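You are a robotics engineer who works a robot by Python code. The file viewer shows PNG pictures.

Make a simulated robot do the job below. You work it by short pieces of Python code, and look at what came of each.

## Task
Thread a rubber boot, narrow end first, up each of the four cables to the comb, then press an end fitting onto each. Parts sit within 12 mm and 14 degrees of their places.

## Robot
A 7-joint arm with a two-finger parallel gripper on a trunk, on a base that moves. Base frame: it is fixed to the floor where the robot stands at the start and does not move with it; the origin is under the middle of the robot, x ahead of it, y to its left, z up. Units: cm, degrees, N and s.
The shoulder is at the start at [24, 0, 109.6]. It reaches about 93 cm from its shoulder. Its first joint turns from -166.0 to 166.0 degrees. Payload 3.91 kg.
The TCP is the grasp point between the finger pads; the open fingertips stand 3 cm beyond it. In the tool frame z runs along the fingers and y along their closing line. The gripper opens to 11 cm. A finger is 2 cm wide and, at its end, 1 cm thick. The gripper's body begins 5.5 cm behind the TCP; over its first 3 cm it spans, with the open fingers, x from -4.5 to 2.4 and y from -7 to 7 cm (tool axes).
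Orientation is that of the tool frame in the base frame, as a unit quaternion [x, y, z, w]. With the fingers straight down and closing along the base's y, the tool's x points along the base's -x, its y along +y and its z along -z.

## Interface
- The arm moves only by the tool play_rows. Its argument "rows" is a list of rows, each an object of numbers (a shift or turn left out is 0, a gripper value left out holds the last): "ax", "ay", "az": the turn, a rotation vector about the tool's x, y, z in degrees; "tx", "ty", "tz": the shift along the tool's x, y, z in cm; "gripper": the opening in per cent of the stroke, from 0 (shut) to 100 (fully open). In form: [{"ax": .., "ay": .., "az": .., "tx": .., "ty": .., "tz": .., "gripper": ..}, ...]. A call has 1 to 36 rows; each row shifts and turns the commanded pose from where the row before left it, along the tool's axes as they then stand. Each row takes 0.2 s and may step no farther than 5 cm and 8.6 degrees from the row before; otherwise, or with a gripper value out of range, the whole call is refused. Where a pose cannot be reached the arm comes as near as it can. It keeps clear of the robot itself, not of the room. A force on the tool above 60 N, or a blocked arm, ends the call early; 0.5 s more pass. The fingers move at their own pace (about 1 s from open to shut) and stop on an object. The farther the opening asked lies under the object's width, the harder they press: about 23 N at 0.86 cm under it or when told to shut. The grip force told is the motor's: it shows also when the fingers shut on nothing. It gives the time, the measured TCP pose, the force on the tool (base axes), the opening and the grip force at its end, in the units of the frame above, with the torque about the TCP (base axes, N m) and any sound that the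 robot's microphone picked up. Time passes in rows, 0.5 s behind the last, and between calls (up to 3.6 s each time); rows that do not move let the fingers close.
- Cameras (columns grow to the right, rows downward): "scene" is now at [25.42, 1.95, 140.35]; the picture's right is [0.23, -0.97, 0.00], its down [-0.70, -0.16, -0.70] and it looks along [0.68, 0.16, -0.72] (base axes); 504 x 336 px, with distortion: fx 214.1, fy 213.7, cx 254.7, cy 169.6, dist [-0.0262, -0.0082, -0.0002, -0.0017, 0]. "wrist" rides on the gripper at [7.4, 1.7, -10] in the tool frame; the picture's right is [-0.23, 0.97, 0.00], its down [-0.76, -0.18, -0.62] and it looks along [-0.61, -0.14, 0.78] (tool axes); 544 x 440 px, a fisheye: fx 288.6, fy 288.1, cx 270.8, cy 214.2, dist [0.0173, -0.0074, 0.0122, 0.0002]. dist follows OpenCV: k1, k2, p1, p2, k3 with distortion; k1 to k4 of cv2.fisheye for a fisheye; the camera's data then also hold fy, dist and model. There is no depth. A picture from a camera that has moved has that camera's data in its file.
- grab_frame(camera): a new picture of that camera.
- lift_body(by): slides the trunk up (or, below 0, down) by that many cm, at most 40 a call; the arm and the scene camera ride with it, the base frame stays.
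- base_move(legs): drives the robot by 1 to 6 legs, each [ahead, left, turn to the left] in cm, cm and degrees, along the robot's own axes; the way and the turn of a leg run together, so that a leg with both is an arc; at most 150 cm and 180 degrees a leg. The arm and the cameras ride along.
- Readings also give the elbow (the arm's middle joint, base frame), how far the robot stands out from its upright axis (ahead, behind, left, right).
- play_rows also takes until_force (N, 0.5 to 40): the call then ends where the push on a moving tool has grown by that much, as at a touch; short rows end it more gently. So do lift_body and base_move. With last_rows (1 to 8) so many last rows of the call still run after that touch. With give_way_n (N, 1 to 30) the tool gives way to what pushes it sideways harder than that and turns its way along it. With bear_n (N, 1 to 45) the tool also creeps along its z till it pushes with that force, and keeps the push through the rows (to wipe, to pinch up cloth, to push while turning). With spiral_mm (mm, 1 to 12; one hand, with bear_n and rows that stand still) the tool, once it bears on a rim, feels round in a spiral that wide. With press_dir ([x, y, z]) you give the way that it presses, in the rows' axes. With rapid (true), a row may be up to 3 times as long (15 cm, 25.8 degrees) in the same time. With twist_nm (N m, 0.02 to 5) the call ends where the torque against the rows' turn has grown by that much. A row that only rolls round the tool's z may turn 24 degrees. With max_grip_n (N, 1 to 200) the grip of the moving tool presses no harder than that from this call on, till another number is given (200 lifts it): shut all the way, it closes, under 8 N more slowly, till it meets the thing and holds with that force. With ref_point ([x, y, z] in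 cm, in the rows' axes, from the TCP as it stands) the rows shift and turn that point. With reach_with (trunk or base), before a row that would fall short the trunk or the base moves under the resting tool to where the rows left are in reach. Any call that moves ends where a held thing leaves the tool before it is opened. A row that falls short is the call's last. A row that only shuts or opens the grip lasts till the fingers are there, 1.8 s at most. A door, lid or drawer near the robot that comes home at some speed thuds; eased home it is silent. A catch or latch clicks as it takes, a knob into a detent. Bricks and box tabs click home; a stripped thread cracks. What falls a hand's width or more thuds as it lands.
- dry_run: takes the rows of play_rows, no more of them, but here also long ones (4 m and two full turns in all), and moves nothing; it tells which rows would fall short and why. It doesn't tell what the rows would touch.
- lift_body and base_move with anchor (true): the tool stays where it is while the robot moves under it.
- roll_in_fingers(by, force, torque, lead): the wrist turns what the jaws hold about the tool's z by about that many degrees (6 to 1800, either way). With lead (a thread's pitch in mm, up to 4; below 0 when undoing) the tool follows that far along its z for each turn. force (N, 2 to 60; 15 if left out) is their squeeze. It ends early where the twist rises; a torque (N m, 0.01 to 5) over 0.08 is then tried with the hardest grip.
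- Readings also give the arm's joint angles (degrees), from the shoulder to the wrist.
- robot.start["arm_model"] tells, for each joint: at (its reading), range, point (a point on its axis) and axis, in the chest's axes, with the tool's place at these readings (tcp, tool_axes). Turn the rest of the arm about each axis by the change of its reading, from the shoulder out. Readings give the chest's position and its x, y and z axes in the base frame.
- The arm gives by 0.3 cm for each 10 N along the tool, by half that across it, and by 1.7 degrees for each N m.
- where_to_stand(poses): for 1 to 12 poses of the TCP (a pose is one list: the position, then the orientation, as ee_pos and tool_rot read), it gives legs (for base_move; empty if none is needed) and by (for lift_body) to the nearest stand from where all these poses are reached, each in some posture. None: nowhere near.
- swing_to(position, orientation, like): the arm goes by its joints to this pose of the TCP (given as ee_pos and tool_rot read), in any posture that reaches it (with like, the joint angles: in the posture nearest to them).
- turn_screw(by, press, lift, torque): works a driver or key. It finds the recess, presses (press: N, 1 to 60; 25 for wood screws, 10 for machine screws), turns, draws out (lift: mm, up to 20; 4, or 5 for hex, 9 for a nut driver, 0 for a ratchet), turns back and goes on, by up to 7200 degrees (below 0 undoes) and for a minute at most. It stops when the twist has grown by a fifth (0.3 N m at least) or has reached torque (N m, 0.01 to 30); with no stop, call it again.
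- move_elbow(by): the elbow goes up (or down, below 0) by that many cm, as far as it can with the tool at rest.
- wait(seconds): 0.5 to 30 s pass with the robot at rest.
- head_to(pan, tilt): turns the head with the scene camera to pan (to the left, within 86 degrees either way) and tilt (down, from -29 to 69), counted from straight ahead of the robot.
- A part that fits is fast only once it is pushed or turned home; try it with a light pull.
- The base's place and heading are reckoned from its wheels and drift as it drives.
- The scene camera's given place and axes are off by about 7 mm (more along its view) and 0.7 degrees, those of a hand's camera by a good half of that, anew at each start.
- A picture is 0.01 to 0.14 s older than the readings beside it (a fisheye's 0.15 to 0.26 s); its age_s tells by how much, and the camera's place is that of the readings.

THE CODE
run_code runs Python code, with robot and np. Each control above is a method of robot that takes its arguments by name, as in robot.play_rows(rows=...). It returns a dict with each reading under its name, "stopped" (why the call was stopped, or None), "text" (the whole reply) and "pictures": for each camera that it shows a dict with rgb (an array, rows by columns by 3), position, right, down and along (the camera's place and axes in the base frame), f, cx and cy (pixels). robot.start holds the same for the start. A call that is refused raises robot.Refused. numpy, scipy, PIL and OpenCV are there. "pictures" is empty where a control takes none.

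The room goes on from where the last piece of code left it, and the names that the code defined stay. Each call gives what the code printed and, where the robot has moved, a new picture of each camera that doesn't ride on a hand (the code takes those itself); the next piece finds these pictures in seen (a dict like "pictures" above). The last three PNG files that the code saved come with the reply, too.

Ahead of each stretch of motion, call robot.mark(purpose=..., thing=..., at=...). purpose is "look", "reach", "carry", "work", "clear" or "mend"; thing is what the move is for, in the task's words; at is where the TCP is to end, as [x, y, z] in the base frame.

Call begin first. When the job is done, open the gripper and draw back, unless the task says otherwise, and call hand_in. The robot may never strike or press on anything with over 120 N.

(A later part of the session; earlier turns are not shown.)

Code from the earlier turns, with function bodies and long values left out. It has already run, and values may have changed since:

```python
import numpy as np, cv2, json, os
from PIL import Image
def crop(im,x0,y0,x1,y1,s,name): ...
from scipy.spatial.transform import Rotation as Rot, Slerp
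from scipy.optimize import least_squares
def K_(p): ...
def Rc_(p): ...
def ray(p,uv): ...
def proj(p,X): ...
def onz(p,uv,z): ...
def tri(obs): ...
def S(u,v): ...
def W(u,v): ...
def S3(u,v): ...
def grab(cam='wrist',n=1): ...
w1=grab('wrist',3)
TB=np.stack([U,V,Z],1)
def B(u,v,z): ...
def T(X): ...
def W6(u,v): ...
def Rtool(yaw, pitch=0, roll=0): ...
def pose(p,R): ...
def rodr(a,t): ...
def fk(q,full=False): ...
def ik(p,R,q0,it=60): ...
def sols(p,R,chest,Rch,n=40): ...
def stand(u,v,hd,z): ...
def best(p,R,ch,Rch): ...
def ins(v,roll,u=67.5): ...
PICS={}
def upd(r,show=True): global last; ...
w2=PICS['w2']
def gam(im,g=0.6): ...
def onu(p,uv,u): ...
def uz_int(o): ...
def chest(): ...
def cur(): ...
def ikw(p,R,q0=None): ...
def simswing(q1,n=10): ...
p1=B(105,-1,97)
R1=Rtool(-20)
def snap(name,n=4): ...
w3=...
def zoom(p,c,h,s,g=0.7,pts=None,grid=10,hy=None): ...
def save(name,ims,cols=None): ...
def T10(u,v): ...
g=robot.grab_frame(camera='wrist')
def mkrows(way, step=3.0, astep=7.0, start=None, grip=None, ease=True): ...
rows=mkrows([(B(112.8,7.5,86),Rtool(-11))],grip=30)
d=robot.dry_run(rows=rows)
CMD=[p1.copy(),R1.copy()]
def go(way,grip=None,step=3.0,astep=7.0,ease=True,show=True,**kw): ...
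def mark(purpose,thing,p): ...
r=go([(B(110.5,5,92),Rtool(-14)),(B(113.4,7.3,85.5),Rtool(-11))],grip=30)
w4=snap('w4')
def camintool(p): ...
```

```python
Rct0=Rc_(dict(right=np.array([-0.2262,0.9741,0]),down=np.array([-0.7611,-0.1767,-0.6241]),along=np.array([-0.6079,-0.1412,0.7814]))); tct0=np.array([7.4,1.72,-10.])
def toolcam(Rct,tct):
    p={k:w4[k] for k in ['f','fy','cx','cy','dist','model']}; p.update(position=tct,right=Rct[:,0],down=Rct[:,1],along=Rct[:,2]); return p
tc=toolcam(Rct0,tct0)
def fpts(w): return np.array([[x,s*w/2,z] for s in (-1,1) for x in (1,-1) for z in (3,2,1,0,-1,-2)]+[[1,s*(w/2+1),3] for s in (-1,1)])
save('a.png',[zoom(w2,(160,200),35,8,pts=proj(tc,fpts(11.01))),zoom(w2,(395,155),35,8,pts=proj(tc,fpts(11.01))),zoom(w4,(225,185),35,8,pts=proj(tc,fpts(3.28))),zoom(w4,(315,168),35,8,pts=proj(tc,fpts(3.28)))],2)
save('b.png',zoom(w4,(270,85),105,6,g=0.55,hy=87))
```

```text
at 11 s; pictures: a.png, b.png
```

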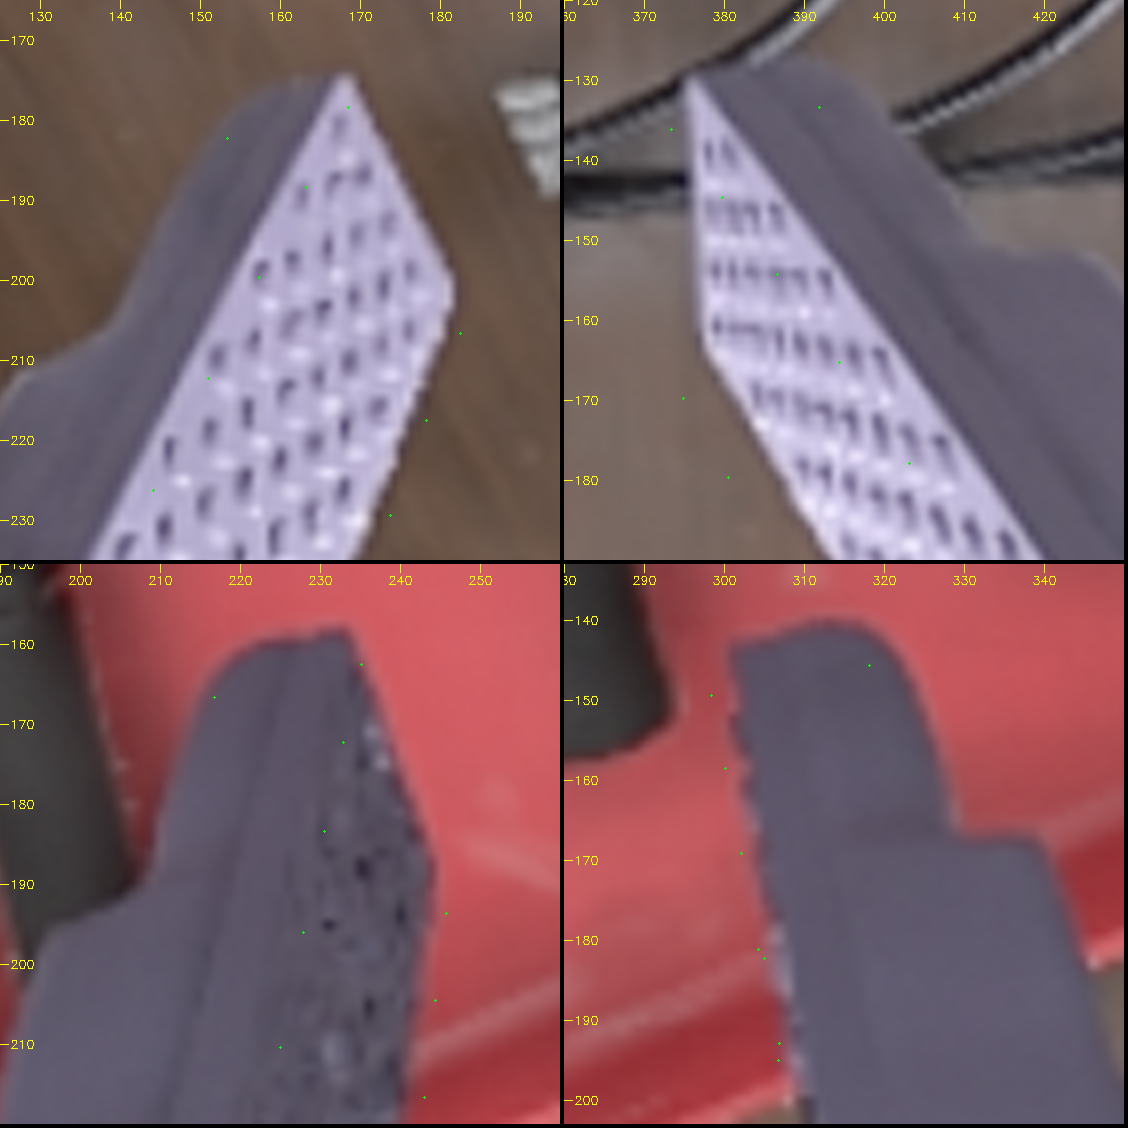

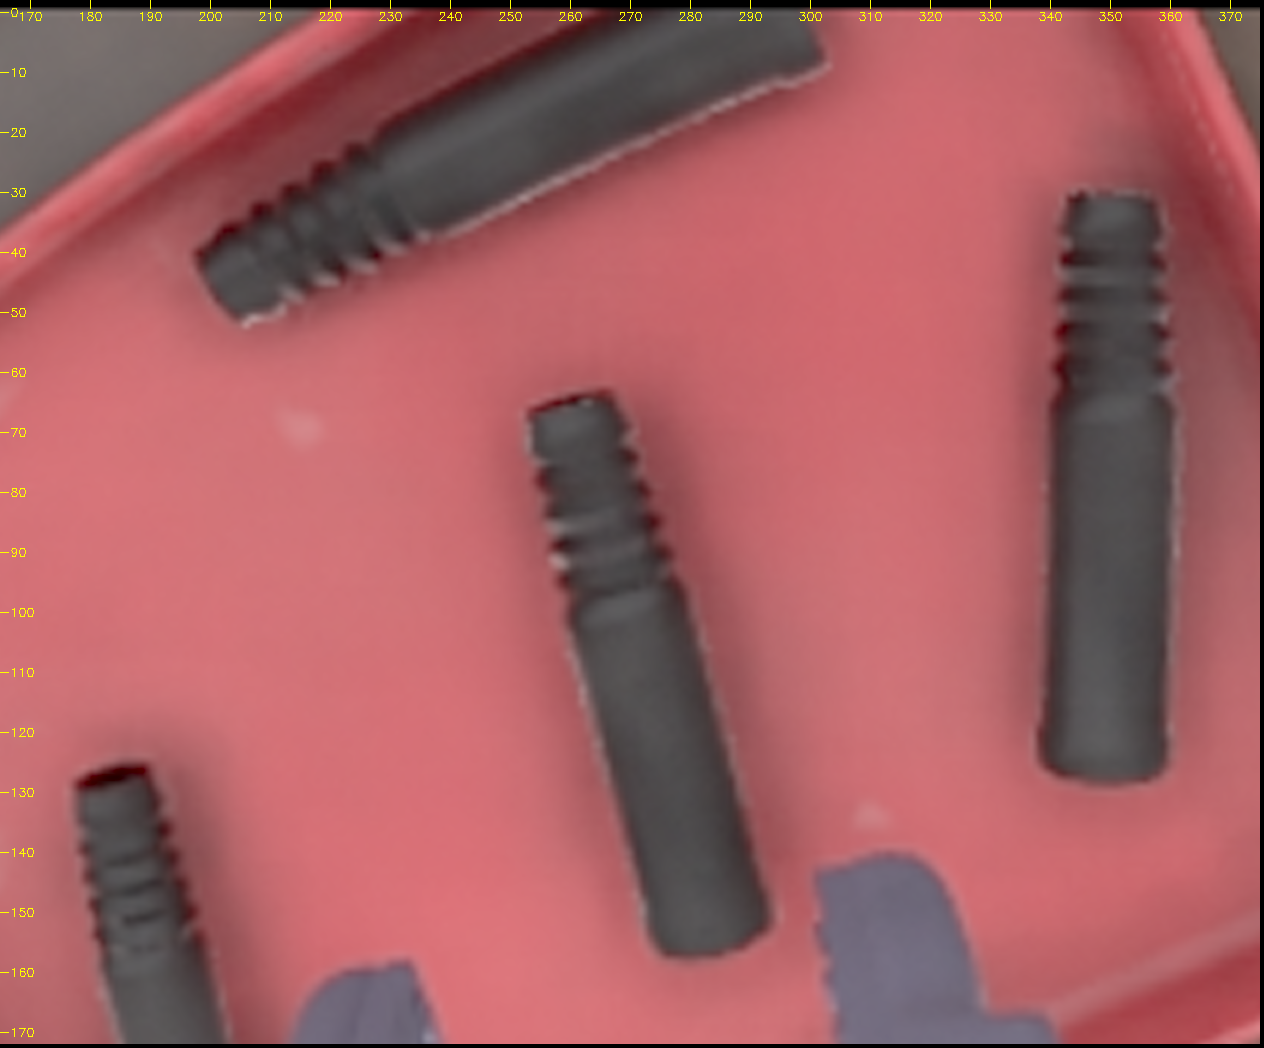

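```python
from scipy.sparse import lil_matrix
w2['base']=w3['base']; w2['w']=11.01; w2['q']=np.array([93.3,107.2,-74.9,114.6,112.0,-95.9,24.7])
OBS={}
def add(n,**kw):
    OBS.setdefault(n,{}).update({k:np.array(v,float) for k,v in kw.items()})
for n,a,b in [('cR',W(775,193),W(906,290)),('cM',W(931,176),W(717,384)),('cL',W(1053,168),W(538,471)),('baseR1',W(718,220),W(860,169)),('baseR2',W(712,168),W(879,224)),('baseL1',W(1010,187),W(479,375)),('fitBL',W(606,33),(485.3,160))]: add(n,w2=a,w3=b)
add('baseR1',w4=W(1074,390))
add('b1n',w2=T10(672,522),w3=(115.2,85.2),w4=(183.5,127.3)); add('b1w',w2=T10(817,250),w3=(136.2,134.2))
add('b2n',w2=T10(393,640),w3=(146.7,34.9),w4=(259.8,64.9)); add('b2w',w2=T10(503,360),w3=(175,85.7),w4=(283.7,152.8))
add('b3w',w3=(209.9,55.6),w4=(348.9,124.5)); add('b4n',w3=(113.2,33.7),w4=(201.6,46.4))
add('sp1',w3=(125.4,44.8),w4=(215.2,69.3)); add('sp2',w3=(191,70.1),w4=(310,134))
FING=[(11.01,-1,1,(168.3,173.7)),(11.01,-1,-1,(182.0,200.5)),(11.01,1,1,(375.3,128.3)),(11.01,1,-1,(377.3,163.5)),(3.28,-1,1,(233.6,157.6)),(3.28,-1,-1,(244.6,187.8)),(3.28,1,1,(300.5,143.0))]
KD=w4['dist']
def pj(c):
    r=np.hypot(c[:,0],c[:,1]); t=np.arctan2(r,c[:,2]); k=KD
    td=t*(1+k[0]*t**2+k[1]*t**4+k[2]*t**6+k[3]*t**8)/np.maximum(r,1e-9)
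    return np.stack([270.8+288.6*c[:,0]*td,214.2+288.1*c[:,1]*td],1)
CAL=dict(R=Rct0,t=tct0); LM={}; 
def setcam(p,pos,R): p.update(position=pos,right=R[:,0],down=R[:,1],along=R[:,2])
def prep(p):
    if 'pos0' not in p: p['pos0']=p['position'].copy(); p['R0']=Rc_(p)
def toolprior(p,src):
    if src=='ee': return p['ee'],Rot.from_quat(p['rot']).as_matrix()
    R=p['R0']@Rct0.T; return p['pos0']-R@tct0,R
def BA(views,src='ee',sp=0.06,sr=0.12,apply=True,verbose=True):
    for v in views: prep(PICS[v])
    names=[n for n in OBS if sum(v in views for v in OBS[n])>=2]
    vi=[];li=[];uv=[];sg=[]
    for j,n in enumerate(names):
        for v,o in OBS[n].items():
            if v in views: vi.append(views.index(v));li.append(j);uv.append(o);sg.append(0.3 if n.startswith('T') else 0.45)
    vi,li,uv,sg=map(np.array,(vi,li,uv,sg))
    X0=np.array([tri([(PICS[v],o) for v,o in OBS[n].items() if v in views])[0] for n in names])
    pr=[toolprior(PICS[v],src) for v in views]; P0=np.array([a for a,b in pr]);R0=np.array([b for a,b in pr]); nv=len(views)
    def unpack(x):
        Rct=Rct0@Rot.from_rotvec(np.radians(x[:3])).as_matrix(); tct=tct0+x[3:6]
        d=x[9:9+6*nv].reshape(nv,6); Rt=Rot.from_rotvec(np.radians(d[:,:3])).as_matrix()@R0; Pt=P0+d[:,3:]
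        return Rct,tct,d,Rt,Pt,x[9+6*nv:].reshape(-1,3)
    def res(x):
        Rct,tct,d,Rt,Pt,X=unpack(x); Rc=Rt@Rct;Pc=Pt+Rt@tct
        r=(pj(np.einsum('ni,nij->nj',X[li]-Pc[vi],Rc[vi]))-uv)/sg[:,None]
        F=np.array([[sx*(1+x[7]),s*(w/2+x[6]),3+x[8]] for w,s,sx,_ in FING]); rf=(pj((F-tct)@Rct)-np.array([f[3] for f in FING]))/0.5
        return np.r_[r.ravel(),rf.ravel(),x[:3]/0.6,x[3:6]/0.4,x[6]/0.1,x[7]/0.05,x[8]/0.05,(d[:,:3]/sr).ravel(),(d[:,3:]/sp).ravel()]
    s=least_squares(res,np.r_[np.zeros(9+6*nv),X0.ravel()]); Rct,tct,d,Rt,Pt,X=unpack(s.x)
    print(src,'cost',round(s.cost,1),'n',len(uv),'cal',s.x[:9].round(3)); print(np.c_[T(d[:,:3]),T(d[:,3:])].round(2)); print('rms',np.sqrt(np.mean((s.fun[:2*len(uv)].reshape(-1,2)*sg[:,None])**2)),'fing',(s.fun[2*len(uv):2*len(uv)+2*len(FING)]*.5).round(1))
    if apply:
        CAL.update(R=Rct,t=tct)
        for i,v in enumerate(views): setcam(PICS[v],Pt[i]+Rt[i]@tct,Rt[i]@Rct)
        LM.update(dict(zip(names,X)))
    if verbose: print({n:T(x).round(2).tolist() for n,x in zip(names,X)})
BA(['w2','w3','w4'],'cam',apply=False); BA(['w2','w3','w4'],'ee')
```

```text
cam cost 11.1 n 34 cal [-0.474 -0.631  0.237 -0.177  0.094 -0.138  0.098 -0.012  0.002]
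[[ 0.01 -0.02 -0.03  0.01 -0.    0.01]
 [-0.03 -0.    0.01  0.   -0.02 -0.01]
 [ 0.02 -0.   -0.01 -0.01  0.02  0.  ]]
rms 0.1448209626352949 fing [-0.2 -0.2  0.   0.8  0.1  1.  -0.2 -0.8  0.2 -0.5  0.1  0.1 -0.  -0.3]
{'cR': [92.79, -14.5, 83.79], 'cM': [92.81, -3.49, 83.71], 'cL': [92.77, 7.48, 83.67], 'baseR1': [96.57, -16.62, 76.96], 'baseR2': [92.72, -16.62, 76.91], 'baseL1': [96.55, 9.53, 76.98], 'fitBL': [82.38, -21.83, 76.91], 'b1n': [115.94, 12.82, 77.11], 'b1w': [109.89, 15.08, 77.26], 'b2n': [117.45, 6.06, 77.15], 'b2w': [111.11, 7.24, 77.33], 'b3w': [111.35, 2.21, 77.35], 'b4n': [120.22, 8.69, 77.43], 'sp1': [118.45, 8.83, 76.7], 'sp2': [111.36, 5.02, 76.53]}
ee cost 11.8 n 34 cal [-0.527 -0.789  0.151 -0.177  0.143 -0.127  0.098 -0.012  0.002]
[[-0.03  0.01 -0.03  0.   -0.01 -0.02]
 [ 0.    0.04 -0.02 -0.02  0.02  0.01]
 [-0.01 -0.01  0.06  0.02 -0.01  0.01]]
rms 0.1532259828266795 fing [-0.2 -0.3  0.1  0.7  0.1  1.1 -0.1 -0.7  0.1 -0.6  0.   0.1 -0.1 -0.3]
{'cR': [93.0, -14.43, 83.56], 'cM': [93.02, -3.42, 83.52], 'cL': [92.96, 7.56, 83.49], 'baseR1': [96.78, -16.54, 76.72], 'baseR2': [92.93, -16.56, 76.64], 'baseL1': [96.76, 9.62, 76.8], 'fitBL': [82.53, -21.79, 76.56], 'b1n': [116.16, 12.87, 77.0], 'b1w': [110.11, 15.16, 77.12], 'b2n': [117.67, 6.11, 77.05], 'b2w': [111.33, 7.29, 77.2], 'b3w': [111.57, 2.28, 77.19], 'b4n': [120.43, 8.72, 77.35], 'sp1': [118.66, 8.87, 76.61], 'sp2': [111.58, 5.08, 76.39]}
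at 11 s; pictures: none, as the robot has not moved
```

```python
def truepose():
    p=robot.grab_frame(camera='wrist')['pictures']['wrist']; prep(p); return toolprior(p,'cam')
def snap(name,n=4):
    p=grab('wrist',n); p['ee']=np.array(last['ee_pos']); p['rot']=np.array(last['tool_rot']); p['base']=tuple(last['robot x, y, heading']); p['q']=np.array(last['joint angles']); p['w']=last['width']; PICS[name]=p
    prep(p); P,R=toolprior(p,'cam'); p['P']=P;p['Rt']=R; setcam(p,P+R@CAL['t'],R@CAL['R']); return p
def go(way,grip=None,step=3.0,astep=7.0,ease=True,show=True,extra=None,pre=None,**kw):
    rows=(pre or [])+mkrows(way,step,astep,start=truepose(),grip=grip,ease=ease)+(extra or [])
    assert len(rows)<=36,len(rows)
    d=robot.dry_run(rows=rows)
    if 'every row is in reach' not in d['text']: raise RuntimeError(d['text'])
    r=upd(robot.play_rows(rows=rows,**kw),show)
    p,R=truepose()
    if show: print('   true',T(p).round(2),'err',T(p-way[-1][0]).round(2),T(np.degrees(Rot.from_matrix(R@way[-1][1].T).as_rotvec())).round(2))
    return r
def bootgrasp(w,n,z,back=2.6):
    a=T(n-w);a[2]=0;a/=np.linalg.norm(a); g=T(w)+back*a; g[2]=z; return B(*g),np.degrees(np.arctan2(a[1],a[0]))
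pg,yaw=bootgrasp(LM['b2w'],LM['b2n'],79.73); print(T(pg),yaw,T(truepose()[0]))
mark('reach','rubber boot',pg)
r=go([(pg,Rtool(yaw))],step=1.5)
w5=snap('w5'); crop(gam(w5['rgb'],0.8),0,0,544,440,2,'wrist.png')
save('b.png',zoom(w5,(265,140),100,6,g=0.55,hy=85,pts=proj(w5,[LM[k] for k in LM])))
```

```text
[113.89    6.814  79.73 ] -10.592169486938518 [113.242   7.174  85.727]
t 12.5 uvz [114.03   6.87  79.5 ] x [ 0.984 -0.18   0.002] z [ 0.001 -0.004 -1.   ] F [ 0.2 -0.4 -0.5] w 3.28 g 0.1 
   q [23.8, 90.6, -106.0, 72.5, -84.7, 75.2, 58.1] elb [ 88. -16. 109.] stop None
    ["joints allow a turn about the tool's z of: [110.0, -230.0]"]
   true [114.07   7.04  79.5 ] err [ 0.18  0.22 -0.23] [-0.35 -0.14  0.28]
at 13 s; pictures: scene, wrist.png, b.png
```

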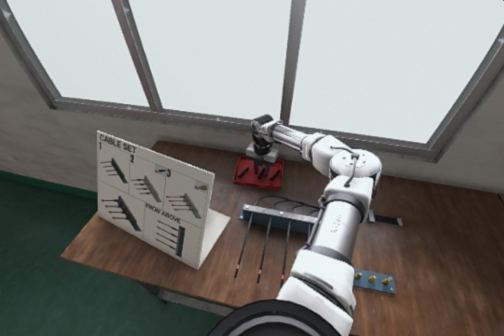

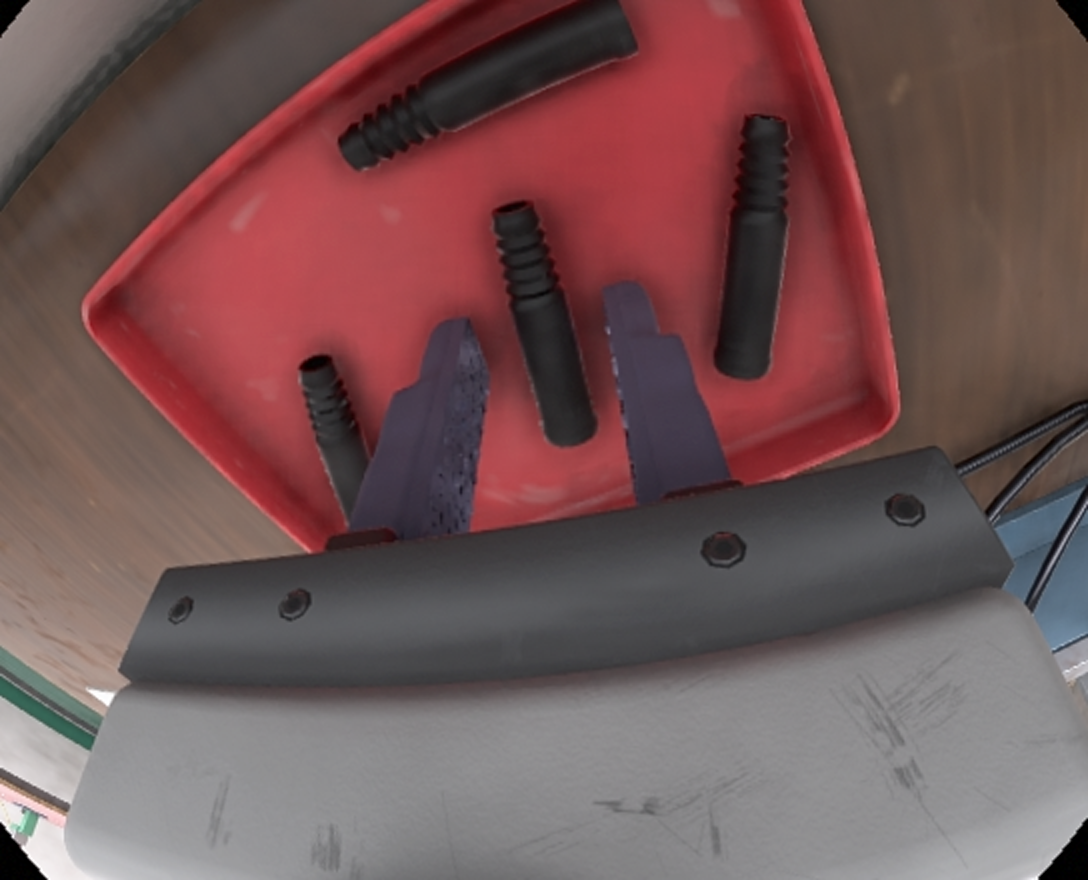

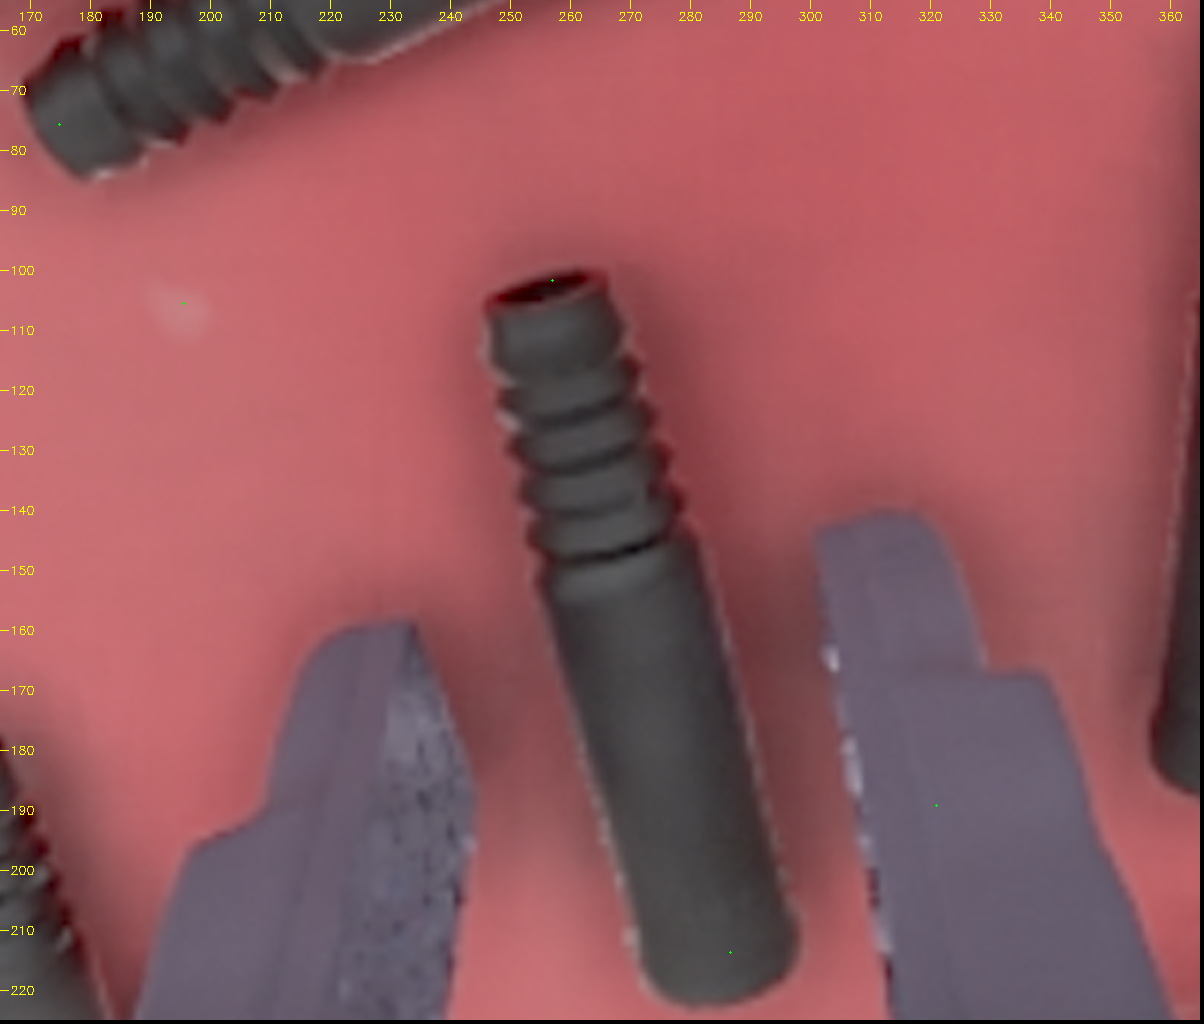

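```python
save('b.png',[zoom(w5,c,20,10,g=0.55,grid=5) for c in [W(316,363),W(768,118),W(743,365),W(630,25),W(722,8),W(898,88)]]+[zoom(w4,c,20,10,g=0.55,grid=5) for c in [W(806,39),W(318,140)]]+[zoom(w5,W(247,208),20,10,g=0.55,grid=5)],3)
def ortho(p,u0,u1,v0,v1,z,res=0.05):
    us=np.arange(u1,u0,-res);vs=np.arange(v1,v0,-res); uu,vv=np.meshgrid(us,vs,indexing='ij')
    X=np.stack([uu,vv,np.full_like(uu,z)],-1).reshape(-1,3)@TB.T; m=proj(p,X).reshape(len(us),len(vs),2).astype(np.float32)
    return cv2.remap(p['f32'],m[...,0],m[...,1],cv2.INTER_CUBIC)
save('a.png',[gam(np.clip(ortho(p,103,127,-10,22,76.55,0.06),0,255),0.7) for p in (w2,w3,w4,w5)],2)
```

```text
at 13 s; pictures: b.png, a.png
```

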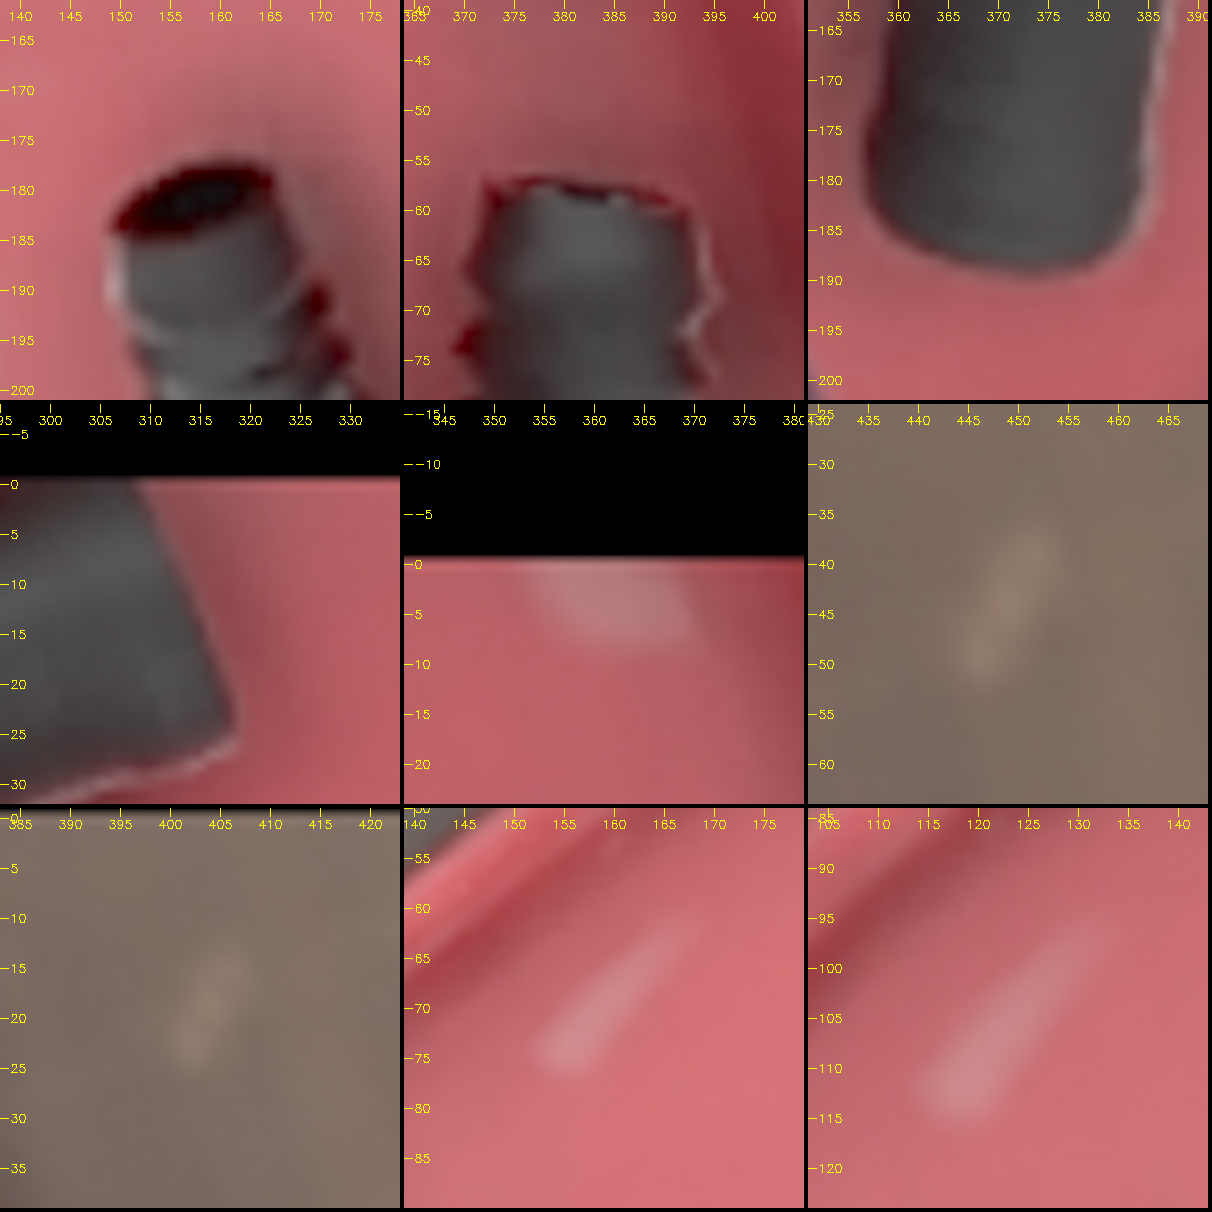

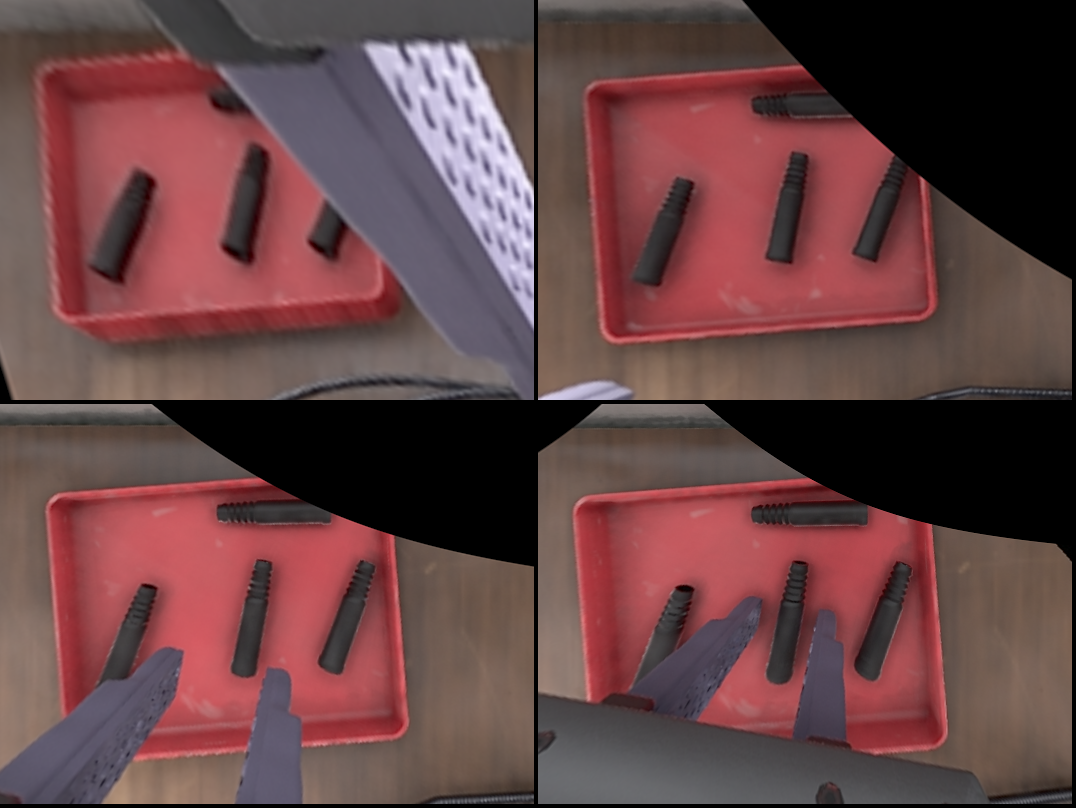

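```python
add('b1n',w5=(157.3,181.1)); add('b2n',w5=(256,103.3)); add('b3n',w4=(350.5,30.4),w5=(382.3,58.5)); add('sp1',w5=(195.2,107)); add('sp3',w4=(403.1,19.3),w5=(448.8,44.3)); add('b4n',w5=(173.6,77.3)); add('b2w',w5=(284.9,214.8)); add('b3w',w5=(370.7,180.5))
def gmask(p):
    m=np.full((440,544),255,np.uint8)
    cv2.fillPoly(m,[np.array([[75,274],[200,265],[330,244],[455,215],[485,210],[520,270],[544,320],[544,440],[25,440],[55,335]])],0)
    tc=toolcam(CAL['R'],CAL['t']); w=p['w']
    for s in (-1,1):
        pts=[[x,s*(w/2+y),z] for x in (-1.2,1.2) for y,z in ((-.1,3.2),(1.3,3.2),(1.9,0.5),(-.1,-5.5),(2.0,-5.5))]
        cv2.fillConvexPoly(m,cv2.convexHull(proj(tc,pts).astype(np.int32)),0)
    if w<2:
        cv2.fillConvexPoly(m,cv2.convexHull(proj(tc,[[x,y,z] for x in (-3.3,4.3) for y in (-.9,.9) for z in (1.6,3.2)]).astype(np.int32)),0)
    m[:3]=0;m[:,:3]=0;m[:,-3:]=0; yy,xx=np.mgrid[:440,:544]; m[np.hypot(xx-271,yy-214)>315]=0
    return m
def omap(p,us,vs,z):
    uu,vv=np.meshgrid(us,vs,indexing='ij'); X=np.stack([uu,vv,np.full_like(uu,z)],-1).reshape(-1,3)@TB.T
    m=proj(p,X).reshape(len(us),len(vs),2).astype(np.float32)
    return cv2.remap(p['f32'],m[...,0],m[...,1],cv2.INTER_CUBIC),cv2.remap(gmask(p),m[...,0],m[...,1],cv2.INTER_NEAREST)
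def automatch(views,kind,z,box,res=0.06,h=18,sr=7,thr=0.8,maxn=60,tag=''):
    us=np.arange(box[0],box[1],res);vs=np.arange(box[2],box[3],res); G={};M={}
    for v in views:
        o,m=omap(PICS[v],us,vs,z); o=np.clip(o,1,255); ob=cv2.GaussianBlur(o,(0,0),1); r_,g_,b_=ob[...,0],ob[...,1],ob[...,2]
        ok=((r_>1.04*g_)&(r_<1.75*g_)&(g_>1.0*b_)&(r_>45)) if kind=='table' else ((r_>1.6*g_)&(r_>120))
        ok=(cv2.erode((ok&(m>0)).astype(np.uint8),np.ones((7,7),np.uint8))).astype(np.float32)
        g=np.log(o[...,1] if kind!='table' else o[...,:2].mean(2))
        G[v]=((cv2.GaussianBlur(g,(0,0),1.5)-cv2.GaussianBlur(g*ok,(0,0),6)/np.maximum(cv2.GaussianBlur(ok,(0,0),6),1e-3))*ok).astype(np.float32)
        M[v]=cv2.erode(ok.astype(np.uint8),np.ones((2*h+1,2*h+1),np.uint8),borderValue=0); M[v][:h+sr+1]=0;M[v][-h-sr-1:]=0;M[v][:,:h+sr+1]=0;M[v][:,-h-sr-1:]=0
    E=np.sort([cv2.cornerMinEigenVal(G[v],2*h-8)*M[v] for v in views],0)[-2]; cnt=0
    for k in [k for k in OBS if k.startswith('T'+tag+kind)]: del OBS[k]
    for it in range(maxn*4):
        i,j=np.unravel_index(E.argmax(),E.shape)
        if E[i,j]<=0 or cnt>=maxn: break
        E[max(i-2*h,0):i+2*h,max(j-2*h,0):j+2*h]=0
        vv=[v for v in views if M[v][i,j]]; X=B(us[i],vs[j],z); ref=min(vv,key=lambda v:np.linalg.norm(PICS[v]['position']-X)); ob={ref:proj(PICS[ref],X)}
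        for v in vv:
            if v==ref: continue
            c=cv2.matchTemplate(G[v][i-h-sr:i+h+sr+1,j-h-sr:j+h+sr+1],G[ref][i-h:i+h+1,j-h:j+h+1],cv2.TM_CCOEFF_NORMED); a,b=np.unravel_index(c.argmax(),c.shape)
            if c[a,b]<thr or min(a,b)==0 or max(a,b)==2*sr: continue
            gr=np.array([c[a+1,b]-c[a-1,b],c[a,b+1]-c[a,b-1]])/2; hxy=(c[a+1,b+1]+c[a-1,b-1]-c[a+1,b-1]-c[a-1,b+1])/4
            H=np.array([[c[a+1,b]+c[a-1,b]-2*c[a,b],hxy],[hxy,c[a,b+1]+c[a,b-1]-2*c[a,b]]])
            if np.linalg.eigvalsh(-H)[0]<0.02: continue
            dd=np.array([a,b])-sr-np.linalg.solve(H,gr); ob[v]=proj(PICS[v],B(us[i]+dd[0]*res,vs[j]+dd[1]*res,z))
        if len(ob)>=2: OBS['T%s%s%d'%(tag,kind,cnt)]=ob; cnt+=1
    print(kind,cnt,{v:sum(v in OBS[k] for k in OBS if k.startswith('T'+tag+kind)) for v in views}); return G
VW=['w2','w3','w4','w5']
BA(VW,'ee',verbose=False)
G=automatch(VW,'table',76.1,(70,125,-45,45)); automatch(VW,'tray',76.45,(108,121,-0.5,17),h=11,thr=0.85)
BA(VW,'cam',sp=0.15,sr=0.3,apply=False,verbose=False); BA(VW,'ee',sp=0.15,sr=0.3)
```

```text
ee cost 16.3 n 44 cal [-0.558 -0.757  0.166 -0.164  0.136 -0.131  0.1   -0.011  0.002]
[[-0.06  0.04 -0.04 -0.   -0.02 -0.03]
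 [-0.02  0.06 -0.03 -0.03  0.01  0.  ]
 [-0.02  0.02  0.06 -0.02 -0.03 -0.03]
 [ 0.01 -0.02  0.01  0.05  0.04  0.05]]
rms 0.17837417912430925 fing [-0.2 -0.3  0.1  0.7  0.1  1.1 -0.1 -0.7  0.1 -0.6  0.   0.1 -0.  -0.3]
table 19 {'w2': 6, 'w3': 14, 'w4': 13, 'w5': 8}
tray 6 {'w2': 2, 'w3': 3, 'w4': 5, 'w5': 4}
cam cost 26.9 n 99 cal [-0.466 -0.667  0.174 -0.176  0.107 -0.148  0.101 -0.011  0.002]
[[ 0.03  0.   -0.05 -0.02 -0.01  0.05]
 [ 0.01 -0.1  -0.01 -0.03  0.01 -0.13]
 [-0.03 -0.07  0.03  0.07  0.1  -0.07]
 [ 0.07  0.2   0.07 -0.02 -0.1   0.15]]
rms 0.16026630479249646 fing [-0.2 -0.3  0.   0.8  0.1  1.1 -0.2 -0.7  0.1 -0.6  0.   0.1  0.  -0.3]
ee cost 26.1 n 99 cal [-0.493 -0.668  0.178 -0.171  0.109 -0.142  0.1   -0.011  0.002]
[[-0.1   0.08 -0.12 -0.01 -0.03 -0.05]
 [-0.03  0.03 -0.07 -0.08  0.04 -0.03]
 [-0.06 -0.03  0.12 -0.01 -0.02 -0.01]
 [ 0.04  0.15  0.11  0.1   0.01  0.09]]
rms 0.15996527001250904 fing [-0.2 -0.3  0.   0.8  0.1  1.1 -0.2 -0.7  0.1 -0.6  0.   0.1  0.  -0.3]
{'cR': [92.95, -14.45, 83.57], 'cM': [92.98, -3.44, 83.52], 'cL': [92.93, 7.53, 83.49], 'baseR1': [96.74, -16.59, 76.75], 'baseR2': [92.87, -16.58, 76.66], 'baseL1': [96.73, 9.57, 76.81], 'fitBL': [82.48, -21.8, 76.6], 'b1n': [116.12, 12.85, 76.95], 'b1w': [110.05, 15.07, 77.15], 'b2n': [117.64, 6.08, 76.97], 'b2w': [111.29, 7.28, 77.19], 'b3w': [111.52, 2.21, 77.09], 'b4n': [120.43, 8.78, 77.13], 'sp1': [118.62, 8.88, 76.44], 'sp2': [111.52, 5.06, 76.32], 'b3n': [117.52, -0.05, 76.77], 'sp3': [117.1, -4.01, 76.0], 'Ttable0': [116.71, -3.86, 75.8], 'Ttable1': [99.0, -27.26, 75.98], 'Ttable2': [86.52, -24.04, 75.93], 'Ttable3': [114.76, 28.4, 76.12], 'Ttable4': [120.2, 30.67, 76.2], 'Ttable5': [111.92, 33.18, 76.19], 'Ttable6': [99.11, 7.15, 76.0], 'Ttable7': [95.81, -25.56, 75.94], 'Ttable8':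 [111.59, 30.59, 76.15], 'Ttable9': [84.77, -27.71, 75.93], 'Ttable10': [111.95, 37.21, 76.25], 'Ttable11': [119.96, 26.91, 76.22], 'Ttable12': [97.84, 14.94, 76.1], 'Ttable13': [107.34, 31.75, 76.13], 'Ttable14': [123.41, 20.04, 75.94], 'Ttable15': [120.11, 24.4, 76.16], 'Ttable16': [105.1, -8.75, 75.94], 'Ttable17': [105.05, -15.01, 76.15], 'Ttable18': [116.56, 32.64, 76.18], 'Ttray0': [118.64, 9.02, 76.36], 'Ttray1': [109.12, 10.12, 76.41], 'Ttray2': [115.86, 15.45, 76.4], 'Ttray3': [111.38, 4.78, 76.42], 'Ttray4': [119.0, 15.85, 76.43], 'Ttray5': [119.84, 12.85, 76.32]}
at 13 s; pictures: none, as the robot has not moved
```

```python
r=upd(robot.play_rows(rows=[{'gripper':0}],max_grip_n=16))
w6=snap('w6'); save('b.png',[zoom(w5,(265,160),55,6,g=0.55,hy=75),zoom(w6,(265,160),55,6,g=0.55,hy=75)]); print(T(w6['P']))
```

```text
t 13.9 uvz [114.02   6.86  79.51] x [ 0.984 -0.178 -0.   ] z [-0.    -0.002 -1.   ] F [-0.1  0.7  0.5] w 1.36 g 13.8 
   q [23.9, 90.5, -105.9, 72.5, -84.6, 75.2, 57.9] elb [ 88. -16. 109.] stop None
    ['mean force: [0.04, 0.09, 0.03]', "joints allow a turn about the tool's z of: [110.0, -230.0]"]
[114.08    6.959  79.511]
at 14 s; pictures: scene, b.png
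```

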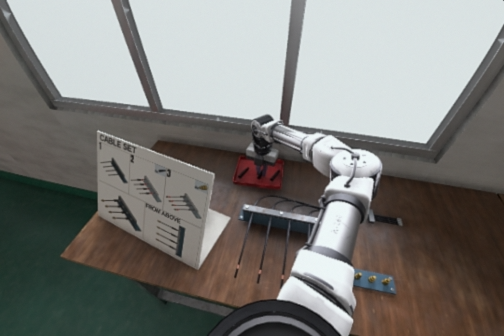

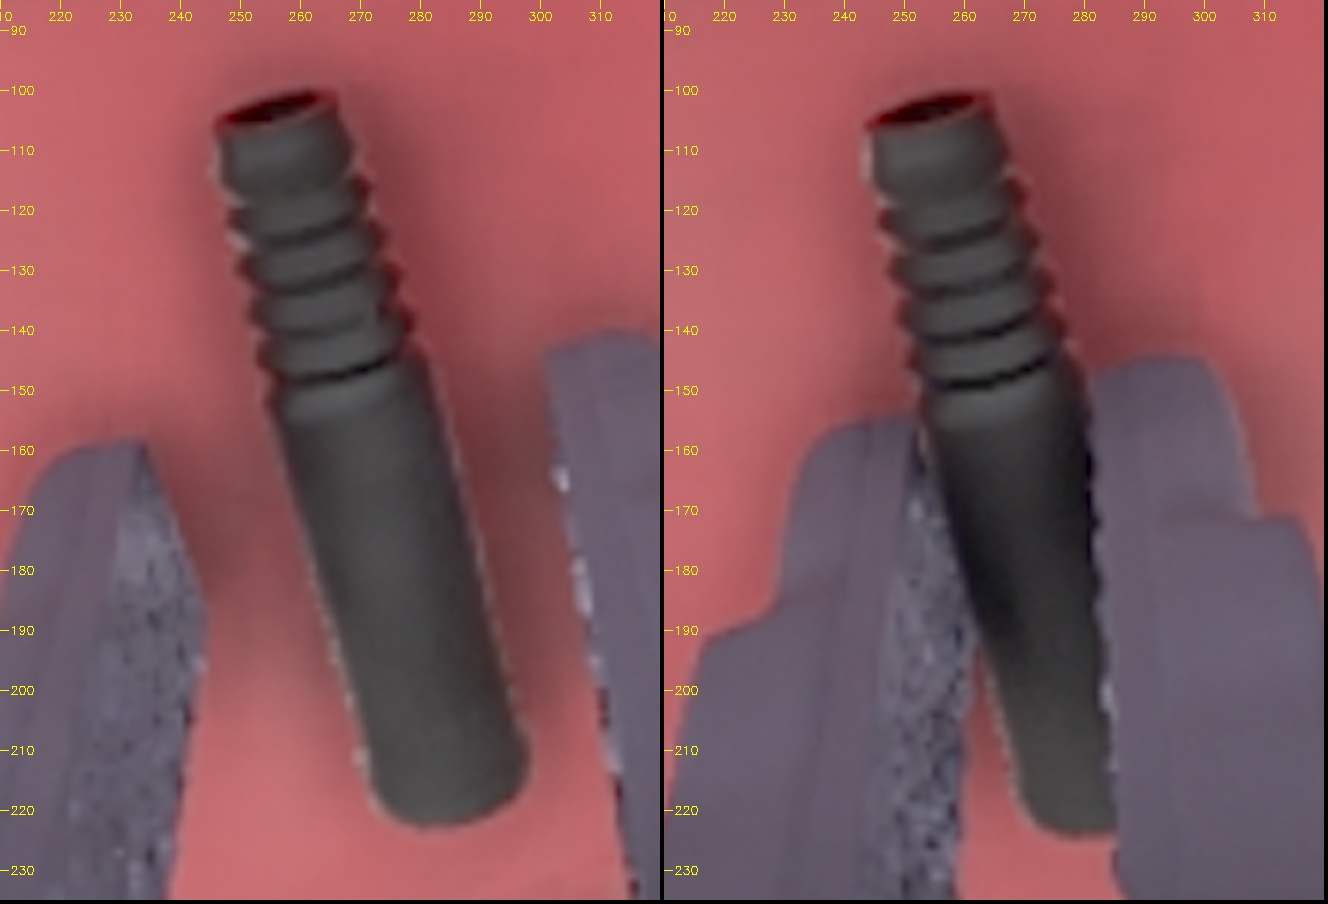

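```python
def toolprior(p,src='mix'):
    Pe,Re=p['ee'],Rot.from_quat(p['rot']).as_matrix()
    if src=='ee': return Pe,Re
    R=p['R0']@Rct0.T; P=p['pos0']-R@tct0
    if src=='cam': return P,R
    return 0.6*Pe+0.4*P,Rot.from_matrix([Re,R]).mean().as_matrix()
CMD=[B(114.05,6.94,79.50),Rtool(yaw+0.2)]
def go(way,grip=None,step=3.0,astep=7.0,ease=True,show=True,extra=None,pre=None,sync=False,**kw):
    if sync: CMD[0],CMD[1]=cur()
    rows=(pre or [])+mkrows(way,step,astep,start=tuple(CMD),grip=grip,ease=ease)+(extra or [])
    assert len(rows)<=36,len(rows)
    d=robot.dry_run(rows=rows)
    if 'every row is in reach' not in d['text']: raise RuntimeError(d['text'])
    r=upd(robot.play_rows(rows=rows,**kw),show)
    CMD[0],CMD[1]=np.array(way[-1][0],float),way[-1][1]
    p,R=cur()
    if show: print('   err',T(p-CMD[0]).round(2),T(np.degrees(Rot.from_matrix(R@CMD[1].T).as_rotvec())).round(2))
    if r['stopped']: CMD[0],CMD[1]=p,R
    return r
def snap(name,n=4):
    p=grab('wrist',n); p['ee']=np.array(last['ee_pos']); p['rot']=np.array(last['tool_rot']); p['base']=tuple(last['robot x, y, heading']); p['q']=np.array(last['joint angles']); p['w']=last['width']; p['grp']=GRP[0]; p['cmd']=(CMD[0].copy(),CMD[1].copy()); PICS[name]=p
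    prep(p); P,R=toolprior(p); p['P']=P;p['Rt']=R; setcam(p,P+R@CAL['t'],R@CAL['R']); return p
GRP=[0]
for k in ['w2','w3','w4','w5','w6']: PICS[k]['grp']=0
def drive(legs):
    r=upd(robot.base_move(legs=legs)); GRP[0]+=1; CMD[0],CMD[1]=cur(); print('   base',T(list(r['robot x, y, heading'][:2])+[0]),r['robot x, y, heading'][2]); return r
mark('carry','rubber boot',B(67,-11.8,85))
r=go([(B(113.5,6.8,83),Rtool(yaw)),(B(110,5.5,88),Rtool(-6)),(B(101,2,91),Rtool(0))])
r=drive([[-20,0,0]])
w7=snap('w7'); crop(gam(w7['rgb'],0.8),0,0,544,440,2,'wrist.png')
```

```text
t 16.1 uvz [101.03   1.92  91.08] x [ 1.    -0.003 -0.003] z [-0.003 -0.004 -1.   ] F [-0.1 -0.3  0.3] w 1.36 g 13.5 
   q [45.2, 103.6, -97.1, 108.3, -78.9, 79.4, 61.2] elb [ 81. -28. 118.] stop None
    ["joints allow a turn about the tool's z of: [110.0, -230.0]"]
   err [ 0.03 -0.08  0.08] [-0.21  0.15 -0.2 ]
t 18.0 uvz [80.92  1.84 91.07] x [ 1.    -0.005  0.002] z [ 0.002 -0.002 -1.   ] F [ 0.8 -0.7 -0.2] w 1.36 g 14.2 
   q [45.3, 103.7, -97.1, 108.6, -79.1, 79.1, 61.4] elb [ 61. -27. 118.] stop None
   base [ 9.042 -4.902  0.   ] 18.1
at 18 s; pictures: scene, wrist.png
```

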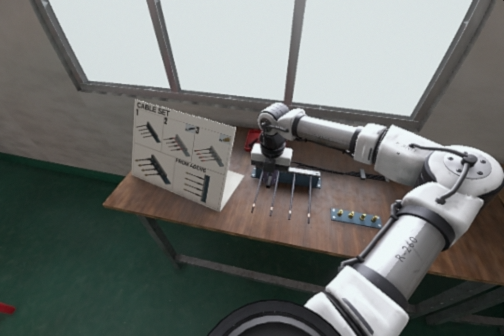

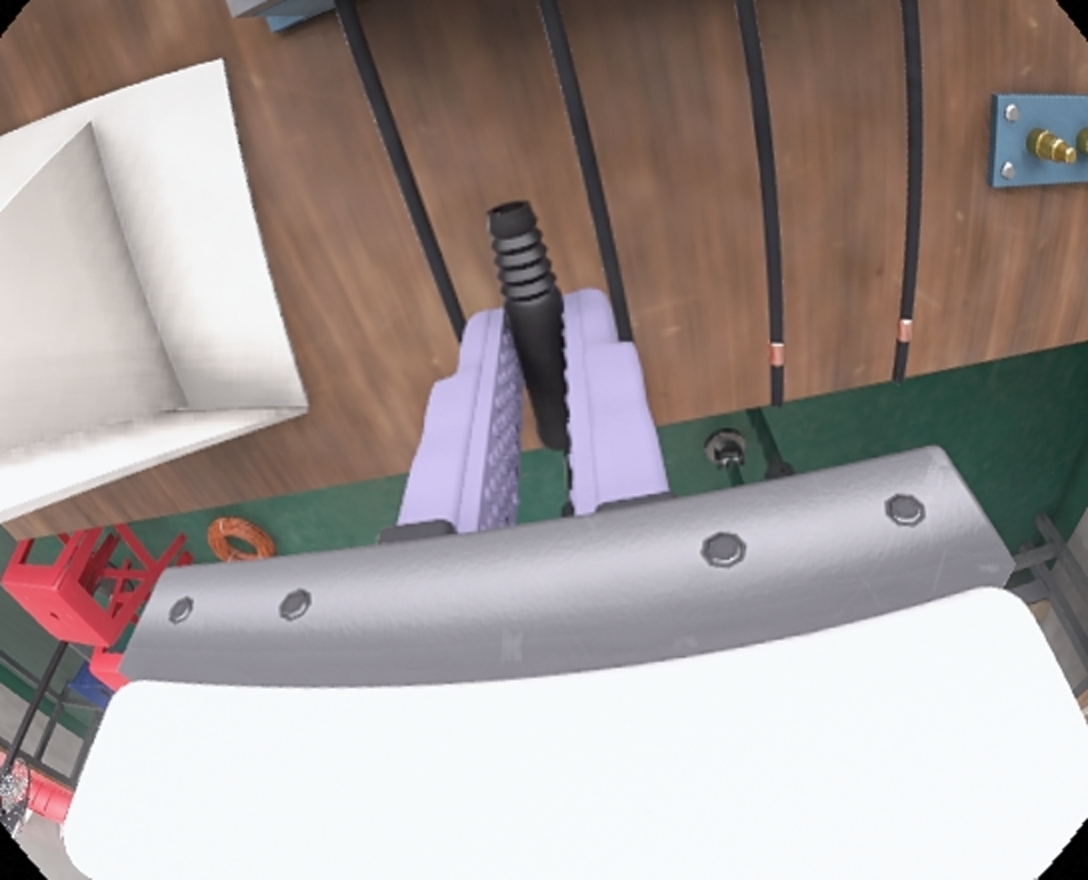

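```python
r=go([(B(70,-6.5,88.3),Rtool(0))])
w8=snap('w8'); crop(gam(w8['rgb'],0.8),0,0,544,440,2,'wrist.png')
```

```text
t 19.9 uvz [69.83 -6.44 88.47] x [ 1.    -0.005  0.002] z [ 0.002 -0.002 -1.   ] F [-0.5 -0.2  0. ] w 1.35 g 13.7 
   q [66.4, 104.8, -98.3, 130.9, -84.0, 74.2, 62.6] elb [ 50. -36. 118.] stop None
    ["joints allow a turn about the tool's z of: [110.0, -230.0]"]
   err [-0.17  0.06  0.17] [-0.13 -0.09 -0.31]
at 20 s; pictures: scene, wrist.png
```

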